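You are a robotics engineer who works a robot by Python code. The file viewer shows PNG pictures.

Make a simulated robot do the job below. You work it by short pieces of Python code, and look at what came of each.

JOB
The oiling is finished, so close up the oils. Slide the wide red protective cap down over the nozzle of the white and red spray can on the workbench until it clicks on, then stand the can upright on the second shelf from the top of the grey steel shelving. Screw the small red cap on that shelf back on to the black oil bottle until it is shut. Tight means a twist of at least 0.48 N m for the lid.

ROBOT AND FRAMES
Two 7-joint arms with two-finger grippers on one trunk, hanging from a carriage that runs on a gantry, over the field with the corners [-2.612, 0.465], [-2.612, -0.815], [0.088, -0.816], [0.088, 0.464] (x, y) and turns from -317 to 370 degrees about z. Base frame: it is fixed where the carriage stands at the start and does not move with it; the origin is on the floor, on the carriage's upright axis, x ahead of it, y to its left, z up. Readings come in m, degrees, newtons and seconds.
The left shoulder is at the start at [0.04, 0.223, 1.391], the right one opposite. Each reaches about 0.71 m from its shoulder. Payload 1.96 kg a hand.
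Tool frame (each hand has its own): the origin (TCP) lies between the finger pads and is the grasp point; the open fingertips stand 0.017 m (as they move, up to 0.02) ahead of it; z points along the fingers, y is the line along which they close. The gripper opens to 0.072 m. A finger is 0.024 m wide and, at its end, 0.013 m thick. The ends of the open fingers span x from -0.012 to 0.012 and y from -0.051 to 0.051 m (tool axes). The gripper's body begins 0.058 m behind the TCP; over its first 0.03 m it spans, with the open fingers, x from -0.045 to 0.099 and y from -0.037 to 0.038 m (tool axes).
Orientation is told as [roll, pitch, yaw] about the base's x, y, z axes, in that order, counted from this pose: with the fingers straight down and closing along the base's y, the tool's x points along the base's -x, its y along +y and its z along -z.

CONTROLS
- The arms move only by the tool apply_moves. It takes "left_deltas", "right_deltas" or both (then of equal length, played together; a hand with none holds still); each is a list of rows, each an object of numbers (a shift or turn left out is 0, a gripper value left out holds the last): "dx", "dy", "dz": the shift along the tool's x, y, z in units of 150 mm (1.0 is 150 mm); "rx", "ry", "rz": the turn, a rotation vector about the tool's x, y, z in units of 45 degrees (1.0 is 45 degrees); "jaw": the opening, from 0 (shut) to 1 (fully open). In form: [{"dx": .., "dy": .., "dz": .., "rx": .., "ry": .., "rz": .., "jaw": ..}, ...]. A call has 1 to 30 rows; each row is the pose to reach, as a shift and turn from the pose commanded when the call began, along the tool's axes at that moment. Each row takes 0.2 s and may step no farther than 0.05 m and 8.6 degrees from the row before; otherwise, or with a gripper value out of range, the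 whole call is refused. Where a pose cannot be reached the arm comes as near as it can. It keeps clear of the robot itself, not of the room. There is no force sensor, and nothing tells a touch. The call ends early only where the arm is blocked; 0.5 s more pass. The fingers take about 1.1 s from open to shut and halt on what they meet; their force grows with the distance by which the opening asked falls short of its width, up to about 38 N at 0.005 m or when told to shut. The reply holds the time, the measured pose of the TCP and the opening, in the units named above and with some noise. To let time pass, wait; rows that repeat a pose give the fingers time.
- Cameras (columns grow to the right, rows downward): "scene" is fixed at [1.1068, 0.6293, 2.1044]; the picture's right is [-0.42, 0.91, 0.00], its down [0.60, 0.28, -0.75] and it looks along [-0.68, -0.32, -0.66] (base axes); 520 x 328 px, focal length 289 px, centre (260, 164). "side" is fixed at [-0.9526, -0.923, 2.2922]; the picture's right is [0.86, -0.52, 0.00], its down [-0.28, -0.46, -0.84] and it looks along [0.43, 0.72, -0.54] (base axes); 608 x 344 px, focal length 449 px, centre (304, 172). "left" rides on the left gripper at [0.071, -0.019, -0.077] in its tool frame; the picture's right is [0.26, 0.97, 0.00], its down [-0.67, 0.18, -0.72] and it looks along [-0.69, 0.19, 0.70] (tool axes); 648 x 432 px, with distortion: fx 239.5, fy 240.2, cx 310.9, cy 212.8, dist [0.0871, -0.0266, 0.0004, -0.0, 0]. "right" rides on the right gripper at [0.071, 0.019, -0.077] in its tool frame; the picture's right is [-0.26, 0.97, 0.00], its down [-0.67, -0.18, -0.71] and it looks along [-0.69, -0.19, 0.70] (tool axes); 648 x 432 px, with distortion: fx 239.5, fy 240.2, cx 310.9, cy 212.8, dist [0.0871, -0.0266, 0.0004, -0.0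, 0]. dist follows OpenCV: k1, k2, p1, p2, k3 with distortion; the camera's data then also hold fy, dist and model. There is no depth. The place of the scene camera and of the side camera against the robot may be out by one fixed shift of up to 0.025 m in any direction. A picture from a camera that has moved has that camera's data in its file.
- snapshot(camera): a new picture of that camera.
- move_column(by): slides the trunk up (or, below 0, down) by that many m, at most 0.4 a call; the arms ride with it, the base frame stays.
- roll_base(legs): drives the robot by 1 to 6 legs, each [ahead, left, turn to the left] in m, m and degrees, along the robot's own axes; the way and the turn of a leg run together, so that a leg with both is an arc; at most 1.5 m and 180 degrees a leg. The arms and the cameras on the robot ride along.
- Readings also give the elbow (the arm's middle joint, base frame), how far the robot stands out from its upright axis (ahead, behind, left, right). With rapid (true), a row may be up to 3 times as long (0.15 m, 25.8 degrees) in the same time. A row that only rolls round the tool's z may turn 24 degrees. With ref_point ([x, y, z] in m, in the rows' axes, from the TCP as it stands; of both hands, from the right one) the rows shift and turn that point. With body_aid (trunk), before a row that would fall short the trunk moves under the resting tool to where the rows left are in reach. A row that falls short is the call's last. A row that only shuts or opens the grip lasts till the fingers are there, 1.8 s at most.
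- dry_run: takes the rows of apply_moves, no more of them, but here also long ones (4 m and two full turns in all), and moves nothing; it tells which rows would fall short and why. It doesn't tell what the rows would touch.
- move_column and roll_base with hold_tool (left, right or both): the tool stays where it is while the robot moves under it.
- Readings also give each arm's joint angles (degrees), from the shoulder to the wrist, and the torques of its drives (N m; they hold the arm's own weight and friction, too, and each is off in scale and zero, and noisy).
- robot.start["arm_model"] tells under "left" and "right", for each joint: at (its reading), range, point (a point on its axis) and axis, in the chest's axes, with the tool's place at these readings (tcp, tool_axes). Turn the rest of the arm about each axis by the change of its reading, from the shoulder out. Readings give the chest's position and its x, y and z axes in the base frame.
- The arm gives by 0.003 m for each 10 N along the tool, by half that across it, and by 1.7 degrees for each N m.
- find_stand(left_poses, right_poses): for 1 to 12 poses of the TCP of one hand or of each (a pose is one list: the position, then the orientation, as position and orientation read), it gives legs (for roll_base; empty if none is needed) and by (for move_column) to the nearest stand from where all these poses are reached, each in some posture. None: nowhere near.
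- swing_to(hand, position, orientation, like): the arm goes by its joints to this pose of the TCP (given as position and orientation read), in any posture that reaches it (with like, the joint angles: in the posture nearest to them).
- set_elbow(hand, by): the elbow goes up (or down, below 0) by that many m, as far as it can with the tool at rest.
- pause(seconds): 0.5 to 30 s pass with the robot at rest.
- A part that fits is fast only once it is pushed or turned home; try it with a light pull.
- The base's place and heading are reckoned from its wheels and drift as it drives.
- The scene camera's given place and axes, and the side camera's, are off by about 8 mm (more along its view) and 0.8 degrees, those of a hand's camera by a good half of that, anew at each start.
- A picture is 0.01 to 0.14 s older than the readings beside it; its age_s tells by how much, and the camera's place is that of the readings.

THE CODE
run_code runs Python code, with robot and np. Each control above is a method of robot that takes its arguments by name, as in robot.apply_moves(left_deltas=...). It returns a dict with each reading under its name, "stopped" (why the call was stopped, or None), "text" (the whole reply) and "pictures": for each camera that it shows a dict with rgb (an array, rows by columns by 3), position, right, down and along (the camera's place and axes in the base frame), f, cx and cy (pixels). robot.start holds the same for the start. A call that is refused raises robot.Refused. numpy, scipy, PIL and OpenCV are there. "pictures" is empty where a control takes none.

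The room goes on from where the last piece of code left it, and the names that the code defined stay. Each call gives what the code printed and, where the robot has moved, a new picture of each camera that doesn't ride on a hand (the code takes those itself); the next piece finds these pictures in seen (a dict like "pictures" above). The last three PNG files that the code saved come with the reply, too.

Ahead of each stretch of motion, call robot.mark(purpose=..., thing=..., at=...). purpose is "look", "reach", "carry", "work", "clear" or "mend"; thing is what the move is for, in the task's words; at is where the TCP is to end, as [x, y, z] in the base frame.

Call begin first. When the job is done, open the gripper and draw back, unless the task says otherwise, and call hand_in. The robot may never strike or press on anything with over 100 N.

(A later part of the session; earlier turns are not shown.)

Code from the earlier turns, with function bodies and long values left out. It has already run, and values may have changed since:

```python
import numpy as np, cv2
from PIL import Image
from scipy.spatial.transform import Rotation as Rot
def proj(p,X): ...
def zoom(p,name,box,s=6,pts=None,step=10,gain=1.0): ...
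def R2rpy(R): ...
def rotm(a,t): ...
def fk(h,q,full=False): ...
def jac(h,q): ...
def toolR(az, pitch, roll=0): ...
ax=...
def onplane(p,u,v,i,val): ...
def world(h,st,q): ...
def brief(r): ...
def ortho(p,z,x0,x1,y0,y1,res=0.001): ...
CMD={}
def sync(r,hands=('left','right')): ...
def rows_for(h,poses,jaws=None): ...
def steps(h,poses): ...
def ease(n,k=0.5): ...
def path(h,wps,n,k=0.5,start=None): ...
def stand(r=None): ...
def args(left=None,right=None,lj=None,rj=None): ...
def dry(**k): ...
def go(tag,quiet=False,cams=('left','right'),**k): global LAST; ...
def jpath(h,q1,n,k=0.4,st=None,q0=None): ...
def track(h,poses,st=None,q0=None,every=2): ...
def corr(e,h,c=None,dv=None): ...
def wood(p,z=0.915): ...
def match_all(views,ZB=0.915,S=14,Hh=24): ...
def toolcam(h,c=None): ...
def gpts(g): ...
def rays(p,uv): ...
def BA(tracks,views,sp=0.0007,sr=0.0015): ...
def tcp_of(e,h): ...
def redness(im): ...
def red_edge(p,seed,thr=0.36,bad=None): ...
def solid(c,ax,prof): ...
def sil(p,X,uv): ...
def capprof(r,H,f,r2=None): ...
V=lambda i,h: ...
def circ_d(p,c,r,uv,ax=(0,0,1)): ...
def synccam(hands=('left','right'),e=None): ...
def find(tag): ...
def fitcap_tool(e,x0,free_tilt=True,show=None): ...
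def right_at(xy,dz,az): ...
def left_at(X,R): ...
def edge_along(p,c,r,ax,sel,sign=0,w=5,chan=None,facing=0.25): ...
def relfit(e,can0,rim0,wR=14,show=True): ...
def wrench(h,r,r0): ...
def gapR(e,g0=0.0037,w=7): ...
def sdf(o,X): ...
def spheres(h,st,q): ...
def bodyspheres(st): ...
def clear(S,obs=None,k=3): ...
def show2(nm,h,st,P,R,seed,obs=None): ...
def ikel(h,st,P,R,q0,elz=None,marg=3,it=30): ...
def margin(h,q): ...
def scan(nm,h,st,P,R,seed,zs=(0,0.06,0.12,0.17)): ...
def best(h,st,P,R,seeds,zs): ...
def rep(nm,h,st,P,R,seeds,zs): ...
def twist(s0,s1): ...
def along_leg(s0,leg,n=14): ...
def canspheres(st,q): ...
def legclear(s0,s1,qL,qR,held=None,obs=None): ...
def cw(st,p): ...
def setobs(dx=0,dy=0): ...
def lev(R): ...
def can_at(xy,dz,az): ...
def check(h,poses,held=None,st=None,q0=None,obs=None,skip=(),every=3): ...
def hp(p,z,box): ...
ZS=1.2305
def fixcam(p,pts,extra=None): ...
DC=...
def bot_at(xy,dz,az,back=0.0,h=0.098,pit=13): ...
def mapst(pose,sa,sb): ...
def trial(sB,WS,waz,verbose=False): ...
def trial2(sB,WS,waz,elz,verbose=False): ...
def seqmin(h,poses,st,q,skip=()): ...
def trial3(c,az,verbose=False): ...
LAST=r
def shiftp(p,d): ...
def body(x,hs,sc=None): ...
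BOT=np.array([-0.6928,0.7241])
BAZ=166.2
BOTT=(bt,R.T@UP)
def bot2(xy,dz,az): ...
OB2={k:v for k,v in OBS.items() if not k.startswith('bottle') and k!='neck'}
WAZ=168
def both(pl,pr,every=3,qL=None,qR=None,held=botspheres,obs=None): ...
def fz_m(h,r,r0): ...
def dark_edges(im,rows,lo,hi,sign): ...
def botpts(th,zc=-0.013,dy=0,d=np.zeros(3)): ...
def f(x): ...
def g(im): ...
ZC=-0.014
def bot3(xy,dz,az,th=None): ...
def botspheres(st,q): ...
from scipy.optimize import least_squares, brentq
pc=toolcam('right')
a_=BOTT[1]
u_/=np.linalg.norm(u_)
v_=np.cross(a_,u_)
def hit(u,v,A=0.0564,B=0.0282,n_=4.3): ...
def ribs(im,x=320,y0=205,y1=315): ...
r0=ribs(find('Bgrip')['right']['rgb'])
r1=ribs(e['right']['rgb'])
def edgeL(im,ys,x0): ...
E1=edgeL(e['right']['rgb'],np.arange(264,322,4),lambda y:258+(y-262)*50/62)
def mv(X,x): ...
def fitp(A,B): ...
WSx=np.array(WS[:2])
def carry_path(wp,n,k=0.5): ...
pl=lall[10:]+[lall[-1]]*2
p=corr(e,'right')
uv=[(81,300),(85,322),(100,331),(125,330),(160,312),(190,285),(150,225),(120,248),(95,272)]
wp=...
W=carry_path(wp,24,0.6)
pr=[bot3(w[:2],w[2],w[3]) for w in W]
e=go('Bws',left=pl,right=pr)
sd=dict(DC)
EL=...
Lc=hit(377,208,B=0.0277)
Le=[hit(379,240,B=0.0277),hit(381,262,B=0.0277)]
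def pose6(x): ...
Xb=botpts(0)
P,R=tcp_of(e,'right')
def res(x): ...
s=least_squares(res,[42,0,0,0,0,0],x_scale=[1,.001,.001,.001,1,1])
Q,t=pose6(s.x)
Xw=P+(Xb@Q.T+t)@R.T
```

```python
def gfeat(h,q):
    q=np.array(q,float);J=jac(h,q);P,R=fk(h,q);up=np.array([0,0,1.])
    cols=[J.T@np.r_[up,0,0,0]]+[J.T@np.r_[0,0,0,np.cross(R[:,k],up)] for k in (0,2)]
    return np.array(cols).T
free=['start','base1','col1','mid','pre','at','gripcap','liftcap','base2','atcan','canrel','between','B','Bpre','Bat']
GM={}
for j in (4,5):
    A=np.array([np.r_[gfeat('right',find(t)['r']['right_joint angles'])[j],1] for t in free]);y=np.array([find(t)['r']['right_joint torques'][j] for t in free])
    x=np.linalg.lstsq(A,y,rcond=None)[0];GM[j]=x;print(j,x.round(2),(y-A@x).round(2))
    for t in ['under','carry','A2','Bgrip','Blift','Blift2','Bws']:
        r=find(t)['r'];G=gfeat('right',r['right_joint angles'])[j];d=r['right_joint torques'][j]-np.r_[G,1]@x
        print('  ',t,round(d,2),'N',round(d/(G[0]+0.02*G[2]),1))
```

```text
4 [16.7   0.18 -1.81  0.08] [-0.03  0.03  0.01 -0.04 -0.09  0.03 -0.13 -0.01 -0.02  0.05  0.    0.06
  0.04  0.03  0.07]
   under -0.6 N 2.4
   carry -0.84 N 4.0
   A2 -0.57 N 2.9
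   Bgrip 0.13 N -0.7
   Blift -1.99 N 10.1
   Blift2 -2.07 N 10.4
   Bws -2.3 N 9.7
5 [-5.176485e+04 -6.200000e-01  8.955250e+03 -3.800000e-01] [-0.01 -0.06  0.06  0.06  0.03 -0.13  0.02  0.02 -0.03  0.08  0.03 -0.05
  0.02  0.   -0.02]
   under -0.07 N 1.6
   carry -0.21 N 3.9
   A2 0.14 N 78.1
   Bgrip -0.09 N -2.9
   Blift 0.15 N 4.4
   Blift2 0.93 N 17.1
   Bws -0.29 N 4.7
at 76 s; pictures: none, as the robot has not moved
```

```python
def load5(r,off=0.01):
    G=gfeat('right',r['right_joint angles'])[4];return round((r['right_joint torques'][4]-np.r_[G,1]@GM[4])/(G[0]+off*G[2]),1)
P0,R0=tcp_of(e,'right');CMD['right']=((P0+np.array(LAST['right_position']))/2,R0)
P0=CMD['right'][0].copy()
xs=s.x.copy()
dH=np.r_[np.cos(np.radians(WAZ)),np.sin(np.radians(WAZ)),0]
pr=[(P0-[0,0,0.007*t_],R0) for t_ in (0.4,0.75,1.0)]
robot.mark(purpose='mend',thing='black oil bottle',at=[float(x) for x in pr[-1][0]])
e=go('Bcorner',right=pr)
print('load',load5(LAST))
a=find('Bws')['right']['rgb'];b=e['right']['rgb']
Image.fromarray(cv2.resize(np.hstack([g(x)[:360,150:480] for x in(a,b)]),None,fx=2.4,fy=2.4,interpolation=cv2.INTER_CUBIC)).save('a.png')
```

```text
stopped : None
time : 76.8
left_position : [-0.9247, 0.2845, 1.4195]
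left_orientation : [0.2, 0.0, -102.3]
left_finger_gap : 0.0396
left_joint angles : [149.0, 36.9, 77.5, 134.1, 72.1, -50.0, 160.8]
left_joint torques : [8.93, -0.62, 2.9, -3.23, 0.01, 0.12, -0.09]
left_elbow : [-1.1054, 0.1412, 1.6555]
right_position : [-0.8462, 0.4426, 1.3656]
right_orientation : [-152.4, 88.7, -164.2]
right_finger_gap : 0.0588
right_joint angles : [92.6, 39.5, 53.3, 127.2, -38.3, 19.3, 70.4]
right_joint torques : [6.88, -1.47, 1.48, 0.58, 1.06, 0.4, -0.07]
right_elbow : [-0.4333, 0.4473, 1.459]
robot x, y, heading : [-0.7141, 0.093, 107.1]
chest position : [-0.7138, 0.0952, 1.4663]
left meas-cmd mm [ 0.3 -0.5 -0.5] deg [-0.04 -0.2  -0.3 ]
right meas-cmd mm [0.8 0.1 6.9] deg [0.21 0.95 0.08]
load -13.3
at 77 s; pictures: scene, side, a.png
```

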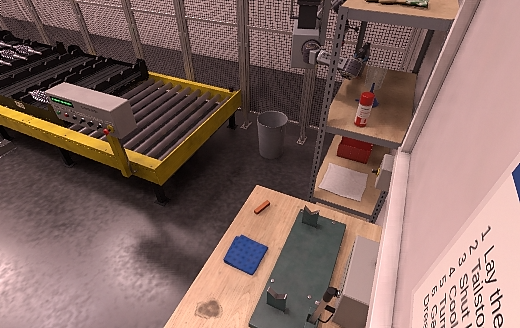

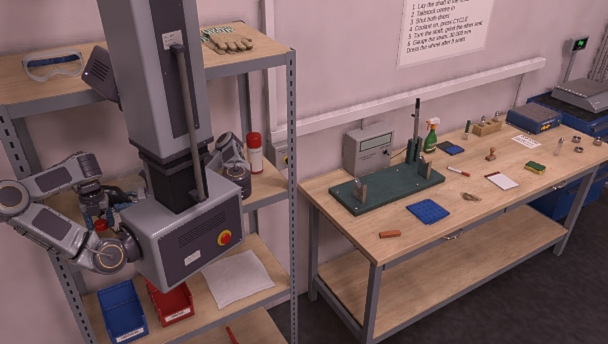

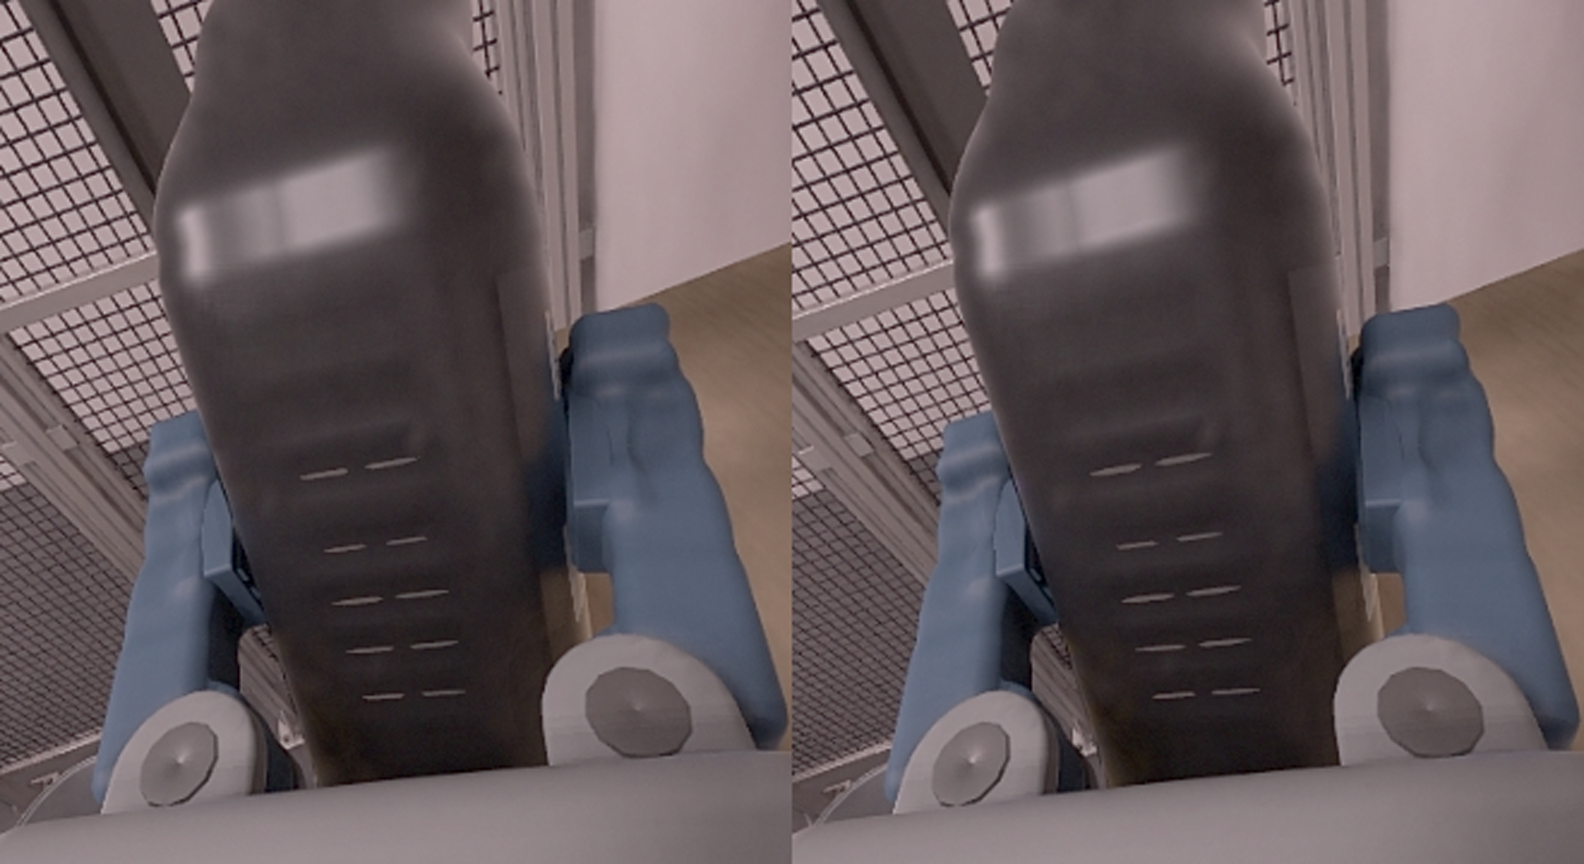

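```python
e0=find('Bws');P,R=tcp_of(e0,'right');P=(P+np.array(e0['r']['right_position']))/2
def res2(x):
    Q,t=pose6(x);X=Xb@Q.T+t;Xw=P+X@R.T
    sS=sil(sd,Xw,np.array([(120,189.7),(123,192.5),(127,197.3),(129.5,200.3),(97,217),(109,227.7),(113,231.5)]))
    return np.r_[res(x),(Xw[:,2].min()-ZS)*2000,0.7*sS]
s=least_squares(res2,xs,x_scale=[1,.001,.001,.001,1,1]);print(s.x.round(4),s.fun.round(1))
Q,t=pose6(s.x);Xw=P+(Xb@Q.T+t)@R.T;ax=R@Q@a_
print('axis',ax,np.degrees(np.arccos(ax[2])),'low',Xw[np.argmin(Xw[:,2])]-[0,0,ZS])
for c in ([0,0,0],[0,0,-0.014],[-0.012,0,0]):
    d=Q.T@(np.array(c)-t)-BOTT[0];print(c,'in bottle frame u,h',(d@u_).round(4),(d@a_).round(4))
low=Xw[Xw[:,2]<ZS+0.001];print(low.round(3))
zoom(sd,'b.png',(88,178,142,244),16,step=5,gain=1.5,pts=proj(sd,Xw))
```

```text
Traceback (most recent call last):
  File "code94", line 6, in <module>
    s=least_squares(res2,xs,x_scale=[1,.001,.001,.001,1,1]);print(s.x.round(4),s.fun.round(1))
  File "code94", line 4, in res2
    sS=sil(sd,Xw,np.array([(120,189.7),(123,192.5),(127,197.3),(129.5,200.3),(97,217),(109,227.7),(113,231.5)]))
  File "code20", line 38, in sil
    K=rays(p,uv);D=X-p['position'];q=np.stack([D@p['right'],D@p['down']],1)/(D@p['along'])[:,None]
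  File "code19", line 17, in rays
    K=np.array([[p['f'],0,p['cx']],[0,p['fy'],p['cy']],[0,0,1.]])
                                      ~^^^^^^
KeyError: 'fy'
at 77 s; pictures: none, as the robot has not moved
```

```python
sd['fy']=sd['f'];sd['dist']=[0,0,0,0,0]
s=least_squares(res2,xs,x_scale=[1,.001,.001,.001,1,1]);print(s.x.round(4),s.fun.round(1))
Q,t=pose6(s.x);Xw=P+(Xb@Q.T+t)@R.T;ax=R@Q@a_
print('axis',ax,np.degrees(np.arccos(ax[2])),'low',Xw[np.argmin(Xw[:,2])]-[0,0,ZS])
for c in ([0,0,0],[0,0,-0.014],[-0.012,0,0]):
    d=Q.T@(np.array(c)-t)-BOTT[0];print(c,'in bottle frame u,h',(d@u_).round(4),(d@a_).round(4))
low=Xw[Xw[:,2]<ZS+0.001];print(low.round(3)[::4])
zoom(sd,'b.png',(88,178,142,244),16,step=5,gain=1.5,pts=proj(sd,Xw))
```

```text
[ 4.12385e+01  5.20000e-03  9.60000e-03 -1.00000e-03  1.29060e+00
  1.11940e+00] [-0.4  0.6  1.2  1.6  1.4  1.1  0.3 -0.1 -0.3 -0.7 -1.1 -1.3 -2.4  1.4
  2.7  1.6 -1.   1.3  1.1  3.9 -0.  -0.  -0.6 -0.9 -0.2  0.1  0.3]
axis [-0.45766338  0.10953388  0.88235285] 28.072497738659873 low [-0.87155551  0.45083585  0.00195102]
[0, 0, 0] in bottle frame u,h -0.0319 0.1054
[0, 0, -0.014] in bottle frame u,h -0.0442 0.0988
[-0.012, 0, 0] in bottle frame u,h -0.0262 0.0948
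[]
at 77 s; pictures: b.png
```

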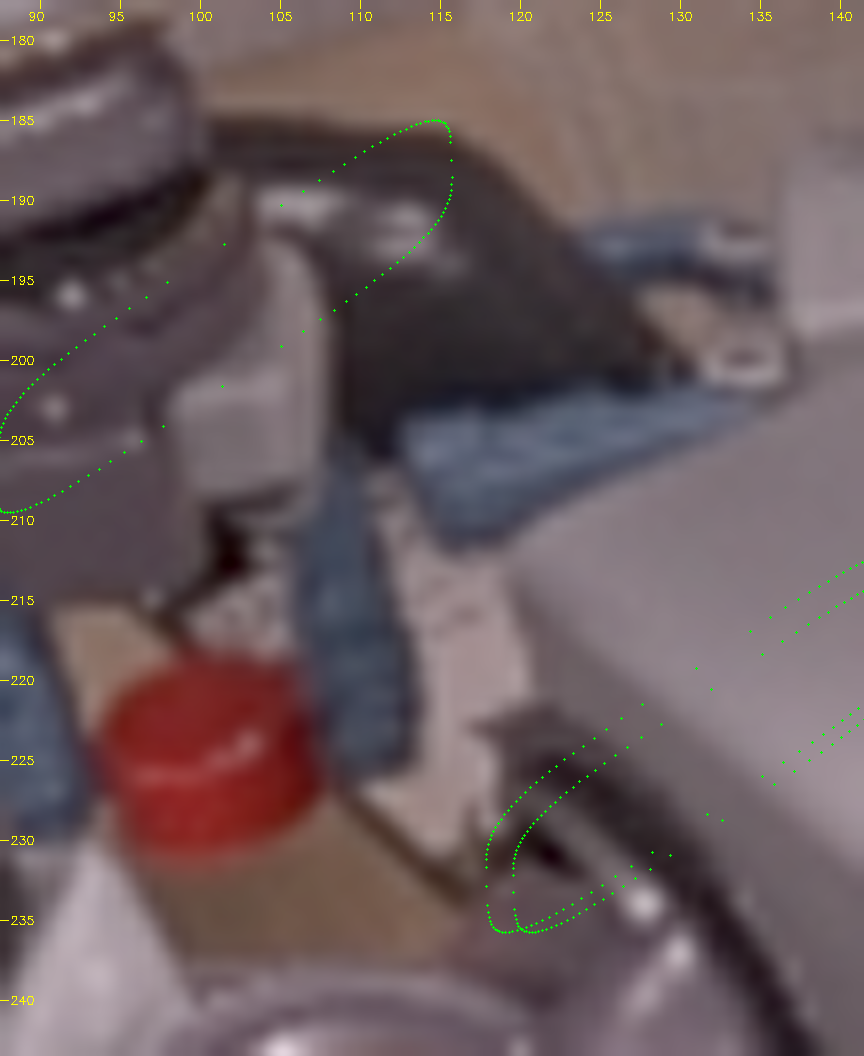

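```python
Cn=np.array([-0.872,0.451,ZS]);cp=np.array([-0.003,0,-0.005])
Pc=np.array([-0.8466,0.4425,1.3656]);Rc=CMD['right'][1]
v=Pc+Rc@cp-Cn;rad=np.hypot(v@dH,v[2]);al0=np.arctan2(-(v@dH),v[2]);side=v-(v@dH)*dH-[0,0,v[2]]
print(rad,np.degrees(al0),side)
pr=[]
for t_ in ease(10,0.6):
    al=al0+np.radians(27.5)*t_;r_=rad-0.005+0.002*t_
    pr.append((Cn+side-dH*r_*np.sin(al)+[0,0,r_*np.cos(al)]-Rc@cp,Rc))
qR=check('right',pr,obs=OB2,every=3)
dry(right=pr)
W2=Cn-0.055*dH;print(W2)
for xy in (WSx,W2[:2]):
    print(xy)
    PL=[(np.r_[xy,ZS+0.245],toolR(az,90)) for az in (270,280)]+[(np.r_[xy,ZS+0.215],toolR(az,90)) for az in range(280,-41,-40)]
    q=np.array(LAST['left_joint angles'])
    for P_,R_ in path('left',[PL[0]],8): q,_=ikel('left',stand(),P_,R_,q,None,1)
    check('left',PL,q0=q,obs=OB2,every=2)
```

```text
0.13581243653973726 13.455733778581294 [-0.00063528 -0.00298875  0.        ]
0 [-0.844  0.442  1.36 ] [ 92.  39.  53. 127. -38.  20.  70.] el [-0.43  0.45  1.46] [(0.037, 'jug', 'hand'), (0.067, 'jughandle', 'wrist')] 
3 [-0.826  0.438  1.354] [ 92.  43.  51. 130. -39.  17.  67.] el [-0.42  0.44  1.45] [(0.034, 'jug', 'finger'), (0.063, 'shelf', 'fore')] 
6 [-0.805  0.434  1.343] [ 90.  47.  48. 132. -41.  14.  63.] el [-0.4   0.43  1.45] [(0.03, 'jug', 'finger'), (0.052, 'shelf', 'fore')] 
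9 [-0.792  0.431  1.334] [ 89.  50.  46. 133. -42.  11.  61.] el [-0.39  0.43  1.44] [(0.029, 'jug', 'finger'), (0.044, 'shelf', 'fore')] 
right 10 max step [0.0084 0.    ]
every row is in reach
[-0.81820188  0.43956486  1.2305    ]
[-0.872  0.447]
0 [-0.872  0.447  1.475] [146.  -4.  56.  73.  78. -64. 138.] el [-0.95  0.23  1.67] [(0.022, 'topbeam', 'fore'), (0.091, 'jug', 'finger')] 
2 [-0.872  0.447  1.446] [140.   1.  64.  77.  80. -54. 152.] el [-0.97  0.24  1.66] [(0.041, 'topbeam', 'fore'), (0.07, 'jug', 'finger')] 
4 [-0.872  0.447  1.446] [148.  -1.  51.  84.  58. -62.  86.] el [-0.96  0.22  1.68] [(0.046, 'topbeam', 'fore'), (0.087, 'jug', 'finger')] 
6 [-0.872  0.447  1.446] [156.  -4.  38.  89.  30. -66.  22.] el [-0.94  0.2   1.69] [(0.049, 'topbeam', 'fore'), (0.063, 'jug', 'finger')] 
8 [-0.872  0.447  1.446] [161. -10.  25.  91.   0. -67. -40.] el [-0.92  0.19  1.7 ] [(0.049, 'topbeam', 'fore'), (0.101, 'jug', 'finger')] 
10 [-0.872  0.447  1.446] [ 162.  -17.   12.   89.  -29.  -66. -103.] el [-0.89  0.19  1.69] [(0.048, 'topbeam', 'fore'), (0.061, 'jug', 'finger')] 
[-0.81820188  0.43956486]
0 [-0.818  0.44   1.475] [148. -10.  60.  71.  75. -66. 147.] el [-0.92  0.23  1.67] [(0.025, 'topbeam', 'fore'), (0.082, 'jug', 'finger')] 
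2 [-0.818  0.44   1.446] [141.  -6.  68.  75.  78. -56. 160.] el [-0.94  0.25  1.66] [(0.043, 'topbeam', 'fore'), (0.059, 'jug', 'finger')] 
4 [-0.818  0.44   1.446] [149.  -7.  55.  83.  54. -63.  95.] el [-0.93  0.22  1.68] [(0.049, 'topbeam', 'fore'), (0.054, 'jug', 'finger')] 
6 [-0.818  0.44   1.446] [157.  -9.  43.  88.  24. -67.  33.] el [-0.92  0.2   1.69] [(0.048, 'jug', 'finger'), (0.052, 'topbeam', 'fore')] 
8 [-0.818  0.44   1.446] [162. -14.  30.  89.  -6. -68. -29.] el [-0.89  0.19  1.7 ] [(0.052, 'topbeam', 'fore'), (0.066, 'jug', 'finger')] 
10 [-0.818  0.44   1.446] [163. -21.  17.  87. -36. -66. -90.] el [-0.87  0.19  1.69] [(0.041, 'jug', 'finger'), (0.049, 'topbeam', 'fore')]
at 77 s; pictures: scene, side
```

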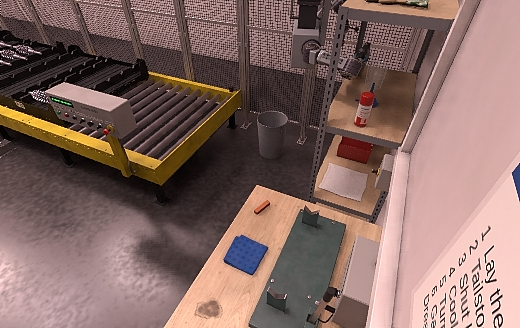

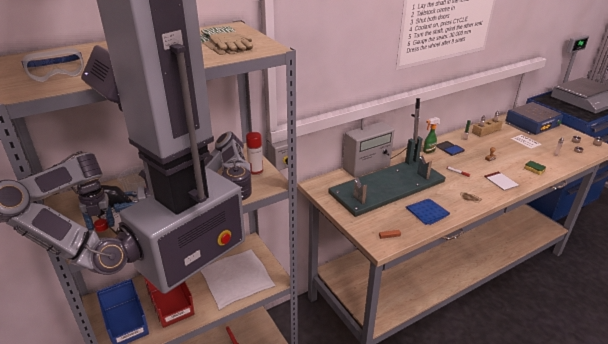

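```python
robot.mark(purpose='mend',thing='black oil bottle',at=[float(x) for x in pr[-1][0]])
e=go('Bright',right=pr)
print('load',load5(LAST))
a=find('Blift2')['right']['rgb'];b=e['right']['rgb']
Image.fromarray(cv2.resize(np.hstack([g(x)[:360,130:480] for x in(a,b)]),None,fx=2.4,fy=2.4,interpolation=cv2.INTER_CUBIC)).save('a.png')
sd['rgb']=robot.snapshot(camera='side')['pictures']['side']['rgb']
zoom(sd,'b.png',(88,160,160,244),12,step=5,gain=1.5)
```

```text
stopped : None
time : 79.2
left_position : [-0.9244, 0.2858, 1.4187]
left_orientation : [0.2, 0.0, -102.3]
left_finger_gap : 0.0396
left_joint angles : [149.0, 36.9, 77.5, 134.1, 72.1, -50.0, 160.8]
left_joint torques : [9.57, -0.91, 2.85, -3.33, 0.08, 0.06, -0.1]
left_elbow : [-1.1054, 0.1412, 1.6555]
right_position : [-0.794, 0.4304, 1.3401]
right_orientation : [-177.7, 88.8, 170.7]
right_finger_gap : 0.0582
right_joint angles : [89.4, 49.9, 46.2, 133.0, -42.4, 10.4, 60.6]
right_joint torques : [5.29, 1.33, 0.23, 0.49, 0.68, 0.78, 0.06]
right_elbow : [-0.3883, 0.4259, 1.4429]
robot x, y, heading : [-0.7142, 0.093, 107.2]
chest position : [-0.7149, 0.0947, 1.4658]
left meas-cmd mm [ 0.6  0.8 -1.3] deg [-0.04 -0.2  -0.3 ]
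right meas-cmd mm [-1.6 -0.6  6.3] deg [0.76 0.88 0.28]
load -11.7
at 79 s; pictures: scene, side, a.png, b.png
```

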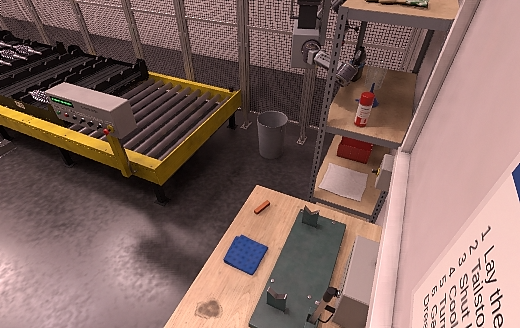

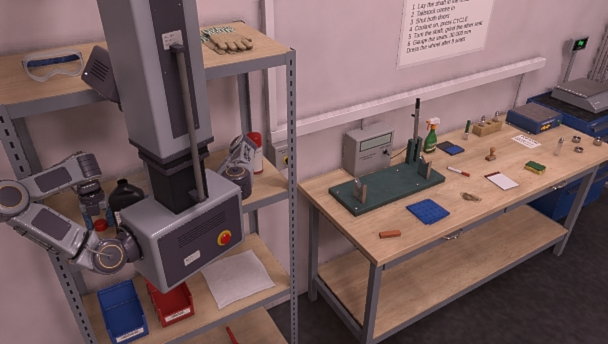

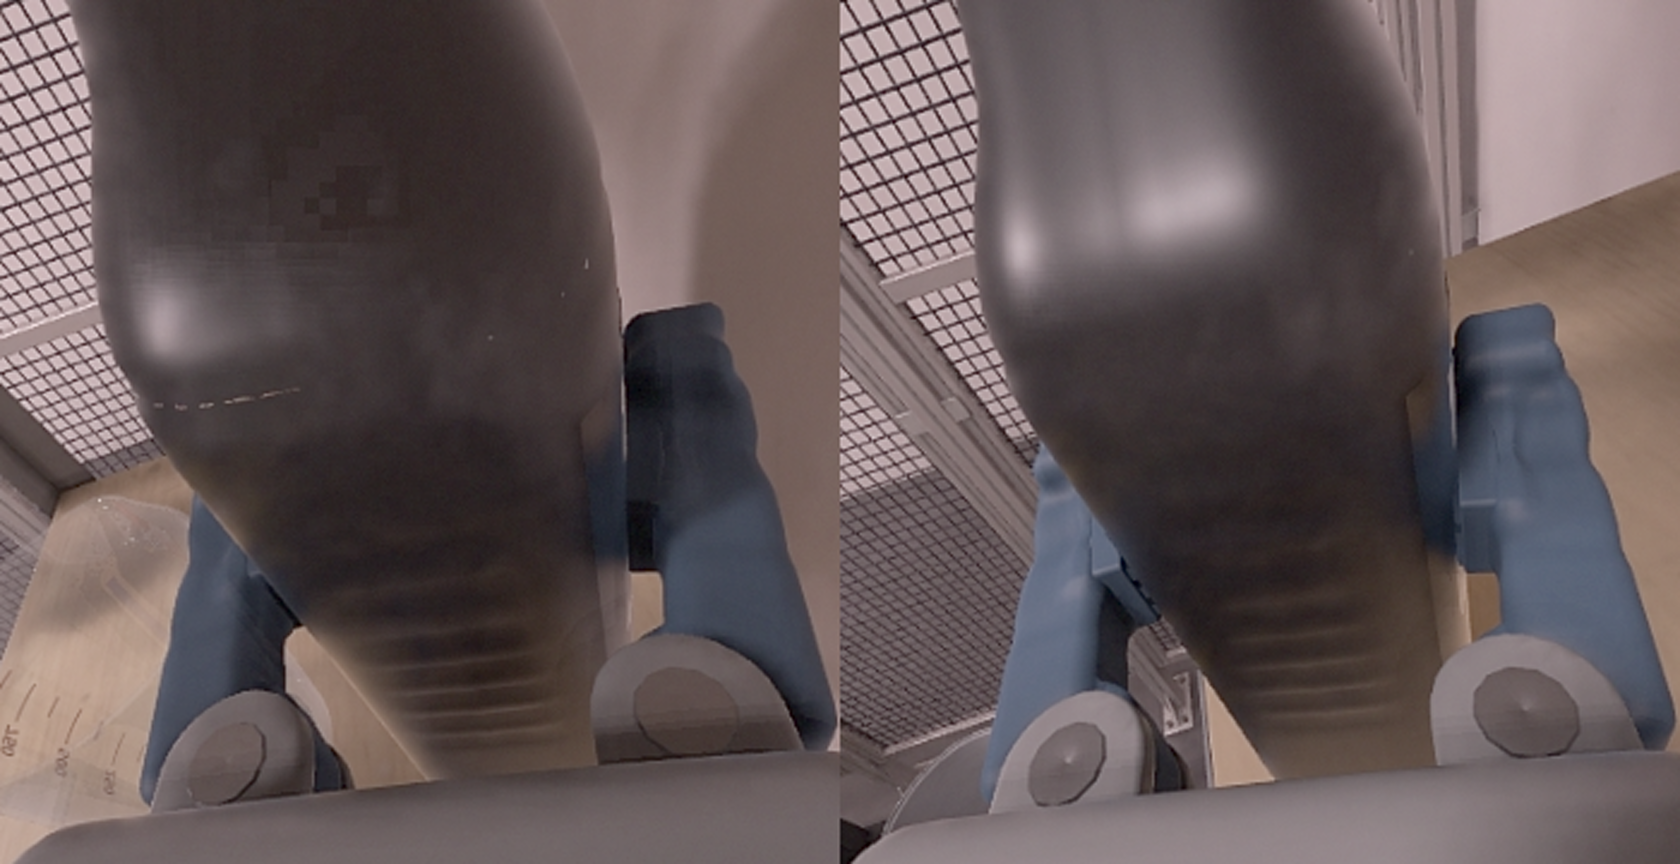

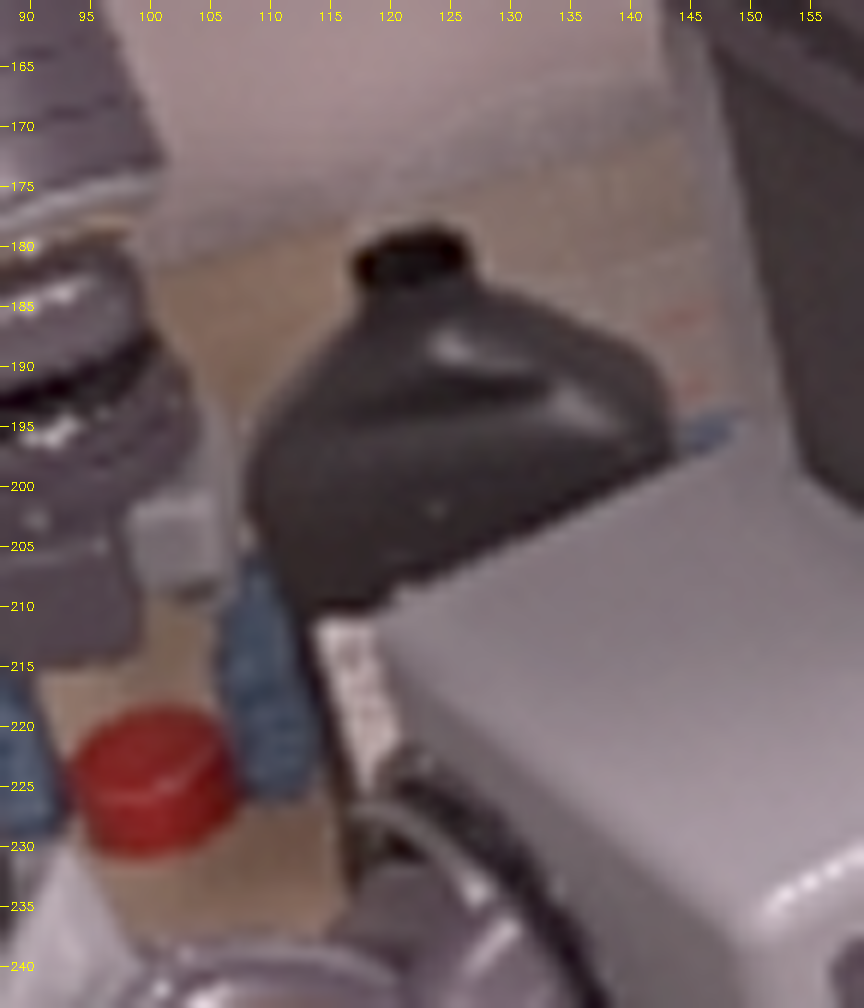

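```python
zoom(e['right'],'a.png',(170,0,420,340),4,step=20,gain=2.0)
E2=edgeL(e['right']['rgb'],np.arange(284,324,4),lambda y:283+(y-280)*29/44);print(E2.round(1).tolist())
print(ribs(e['right']['rgb']))
print(tcp_of(e,'right'))
```

```text
[[283.2, 284.0], [285.7, 288.0], [288.7, 292.0], [291.1, 296.0], [294.2, 300.0], [296.8, 304.0], [299.5, 308.0], [302.3, 312.0], [304.5, 316.0], [307.6, 320.0]]
[227.75 249.25 264.25 277.   287.75 298.  ]
(array([-0.79489651,  0.4312381 ,  1.33985878]), array([[ 1.95204263e-02,  2.00447955e-01, -9.79509862e-01],
       [-3.24388353e-03,  9.79704076e-01,  2.00423053e-01],
       [ 9.99804196e-01, -7.34927525e-04,  1.97744710e-02]]))
at 79 s; pictures: a.png
```

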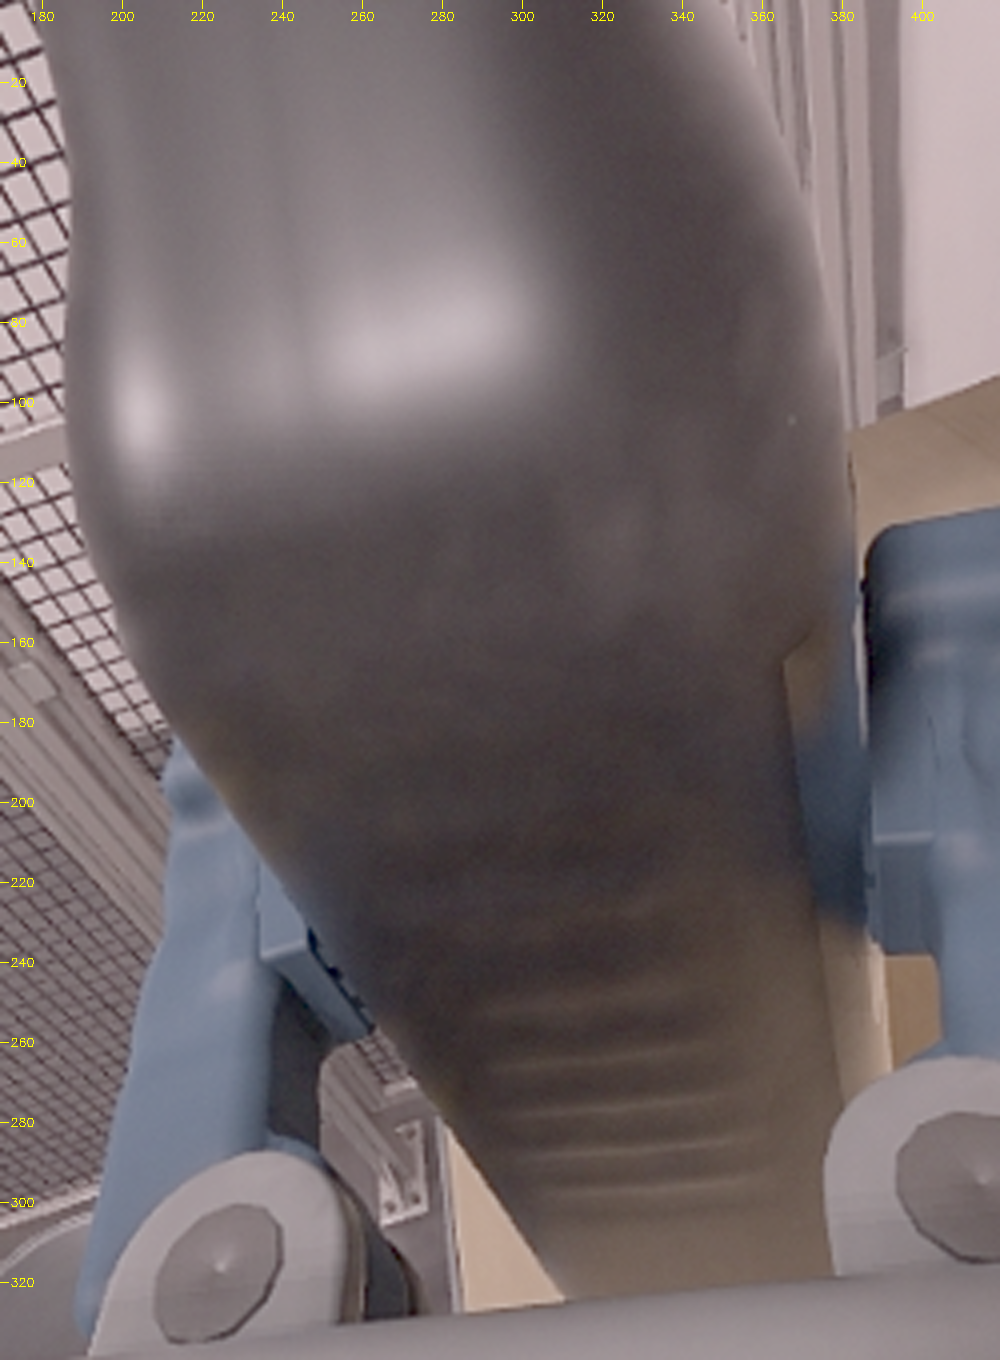

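```python
EL2=np.r_[E2,[(216,185),(225,198),(234,211),(246,228),(256,245),(263,256)]]
XR=np.array([hit(320,y,B=0.0277) for y in r0[1:]])
def fitpose(e,EL,lc,le,rb,x0,off=3.0):
    def res(x):
        Q,t=pose6(x);X=Xb@Q.T+t
        l0=proj(pc,Lc@Q.T+t)[0];l1=proj(pc,(Lc-0.05*a_)@Q.T+t)[0];dl=(l1-l0)/np.linalg.norm(l1-l0)
        q=proj(pc,XR[-len(rb):]@Q.T+t)
        return np.r_[sil(pc,X,EL)-off,2*(l0-lc),np.cross(dl,np.array(le)-l0),0.7*(q[:,1]+0.1*(q[:,0]-320)-rb),x[3]*1000,x[4],x[5]]
    s=least_squares(res,x0,x_scale=[1,.001,.001,.001,1,1]);print(s.x.round(4),s.fun.round(1))
    P,R=tcp_of(e,'right');P=(P+np.array(e['r']['right_position']))/2
    Q,t=pose6(s.x);Xw=P+(Xb@Q.T+t)@R.T;ax=R@Q@a_;b=P+R@(Q@BOTT[0]+t)
    print('axis',ax.round(3),'base',(b-[0,0,ZS]).round(4),'low',(Xw[:,2].min()-ZS).round(4),'neck',(b+ax*0.2107).round(4));return s.x,b,ax
_=fitpose(find('Blift2'),np.r_[E1[3:],[(211,205),(232,231),(243,244),(255,259)]],(371.5,175),(382.5,270),r1,[11,0,0,0,0,0])
x2,b2,ax2=fitpose(e,EL2,(365,163.5),(379,272),np.array([227.75,249.25,264.25,277.,287.75,298.]),[13,0,0.008,0,0,0])
print(onplane(sd,121.7,181,2,ZS+0.2107))
X=np.r_[body(np.r_[b2[0],b2[1],WAZ,0.0564,0.0277,4.3],[(0,.003),(.152,0)]),solid(np.r_[b2[:2],ZS],[0,0,1],[(0.2107,0.0165)])]
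zoom(sd,'b.png',(88,160,160,244),12,step=5,gain=1.5,pts=proj(sd,X))
```

```text
[ 1.09736e+01  4.70000e-03 -1.10000e-03 -0.00000e+00  4.12000e-01
 -4.49800e-01] [-0.6 -0.4 -0.4 -0.2 -0.3 -0.3 -0.1 -0.1 -0.  -0.  -0.   0.3 -0.5  0.3
  0.2  0.6 -0.   0.6  1.3 -0.8 -0.8 -0.5 -0.2 -0.1 -0.4 -0.1 -0.   0.4
 -0.4]
axis [ 0.014 -0.016  1.   ] base [-0.6944  0.7267  0.12  ] low 0.119 neck [-0.6915  0.7234  1.5612]
[ 1.44289e+01  2.00000e-03  5.30000e-03 -7.00000e-04  1.33800e-01
 -1.43000e-01] [-0.1  0.1 -0.2  0.  -0.3 -0.3 -0.3 -0.4 -0.1 -0.4 -0.4 -0.4 -0.4 -0.6
  0.7  1.1  0.1  0.8  1.7 -1.7 -1.1 -0.5 -0.3 -0.3  0.3 -0.7  0.1 -0.1]
axis [-0.006 -0.004  1.   ] base [-0.8228  0.4364  0.0032] low 0.0028 neck [-0.8241  0.4356  1.4444]
[-0.825  0.435  1.441]
at 79 s; pictures: b.png
```

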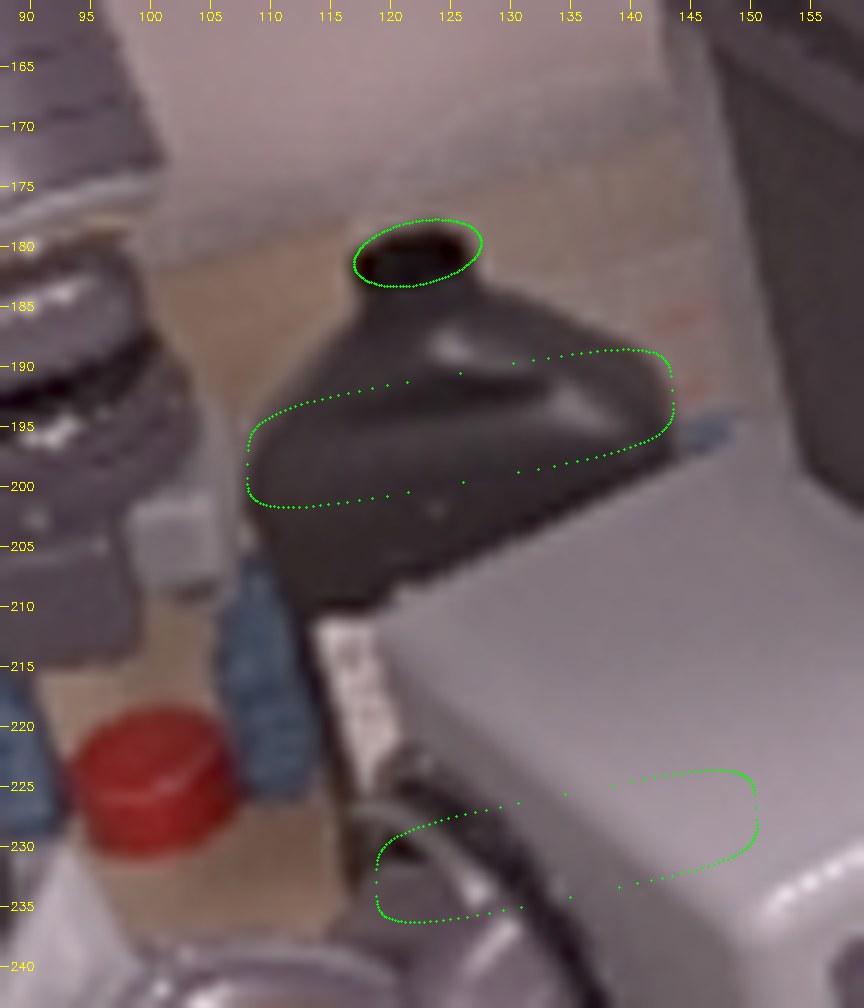

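```python
NK=np.array([-0.8238,0.4358,ZS+0.2107])
AZ0=283
dA=np.r_[np.cos(np.radians(AZ0)),np.sin(np.radians(AZ0)),0]
P1=NK+0.036*dA+[0,0,0.032]
CMD['left']=(np.array([-0.9247,0.2847,1.4194]),toolR(257.7,90))
pl=path('left',[([-0.888,0.325,1.455],toolR(266,90)),(P1,toolR(AZ0,90))],9,0.6)
Pr,Rr=CMD['right'];pr=[(Pr+[0,0,0.0025*t_],Rr) for t_ in ease(9,0.6)]
both(pl,pr,2,held=None)
dry(left=pl,right=pr)
PL=pl+[(NK+[0,0,0.032],toolR(AZ0,90)),(NK+[0,0,0.008],toolR(AZ0,90))]
print(robot.dry_run(**args(left=PL+[(NK+[0,0,0.005],toolR(az,90)) for az in range(AZ0-20,AZ0-331,-20)]))['text'])
```

```text
0 L [149  35  78 131  73 -51 161] (0.105, 'upFL', 'wrist') R [ 89  50  46 133 -42  11  61] (0.029, 'jug', 'finger') (0.13, 'finger', 'finger') 
2 L [150  27  77 121  74 -53 163] (0.091, 'topbeam', 'wrist') R [ 89  50  46 133 -42  11  61] (0.029, 'jug', 'finger') (0.118, 'finger', 'finger') 
4 L [149  17  76 108  75 -55 166] (0.058, 'topbeam', 'fore') R [ 90  50  46 133 -42  11  61] (0.029, 'jug', 'finger') (0.104, 'finger', 'finger') 
6 L [149   6  73  94  76 -57 168] (0.033, 'topbeam', 'fore') R [ 90  50  46 133 -42  11  61] (0.029, 'jug', 'finger') (0.075, 'finger', 'cam') 
8 L [148  -1  71  85  77 -60 169] (0.024, 'topbeam', 'fore') R [ 90  50  46 133 -42  11  61] (0.029, 'jug', 'finger') (0.052, 'finger', 'cam') 
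left 9 max step [0.0246 4.0748]
right 9 max step [0.0004 0.    ]
every row is in reach
every row is in reach
at 79 s; pictures: scene, side
```

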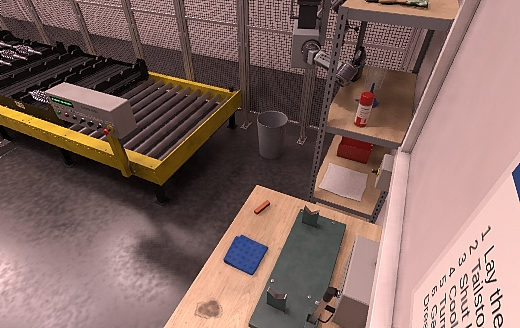

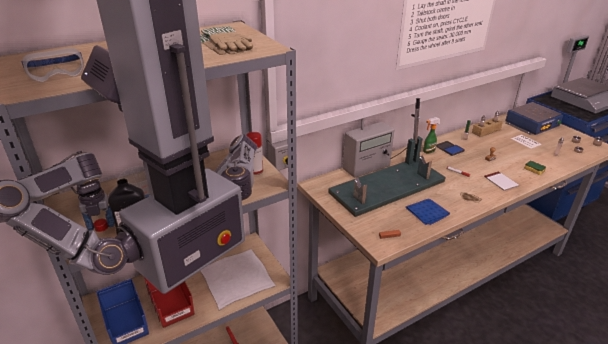

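```python
AZ1=276
dA=np.r_[np.cos(np.radians(AZ1)),np.sin(np.radians(AZ1)),0]
P1=NK+0.036*dA+[0,0,0.031]
pl=path('left',[([-0.888,0.325,1.455],toolR(264,90)),(P1,toolR(AZ1,90))],9,0.6)
robot.mark(purpose='carry',thing='small red cap',at=[float(x) for x in NK+[0,0,0.031]])
e=go('Cnear',left=pl,right=pr)
print('load',load5(LAST))
p=corr(e,'left')
zoom(p,'a.png',(0,0,648,432),2,step=50,gain=1.6)
zoom(p,'b.png',(210,10,390,190),6,step=10,gain=2.0,pts=proj(p,solid(NK,[0,0,1],[(0,0.0165)])))
zoom(e['right'],'c.png',(0,0,648,432),2,step=50,gain=1.5)
```

```text
stopped : None
time : 81.5
left_position : [-0.821, 0.3996, 1.4718]
left_orientation : [0.0, 0.0, -84.0]
left_finger_gap : 0.0396
left_joint angles : [150.0, -0.3, 68.2, 87.9, 71.5, -60.7, 165.2]
left_joint torques : [13.05, 4.08, 2.02, -4.07, 0.02, 0.05, -0.13]
left_elbow : [-0.9529, 0.2116, 1.6896]
right_position : [-0.7919, 0.4307, 1.3383]
right_orientation : [177.7, 88.9, 165.9]
right_finger_gap : 0.0582
right_joint angles : [89.5, 50.1, 46.1, 133.0, -42.3, 10.3, 60.5]
right_joint torques : [7.79, 0.38, 3.14, 2.94, -1.12, -0.03, 0.17]
right_elbow : [-0.3905, 0.4268, 1.4488]
robot x, y, heading : [-0.7142, 0.0931, 107.2]
chest position : [-0.7145, 0.0951, 1.4662]
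left meas-cmd mm [-1.  -0.4 -0.4] deg [0. 0. 0.]
right meas-cmd mm [ 0.5 -0.3  2. ] deg [0.83 0.76 0.08]
load -3.4
at 82 s; pictures: scene, side, a.png, b.png, c.png
```

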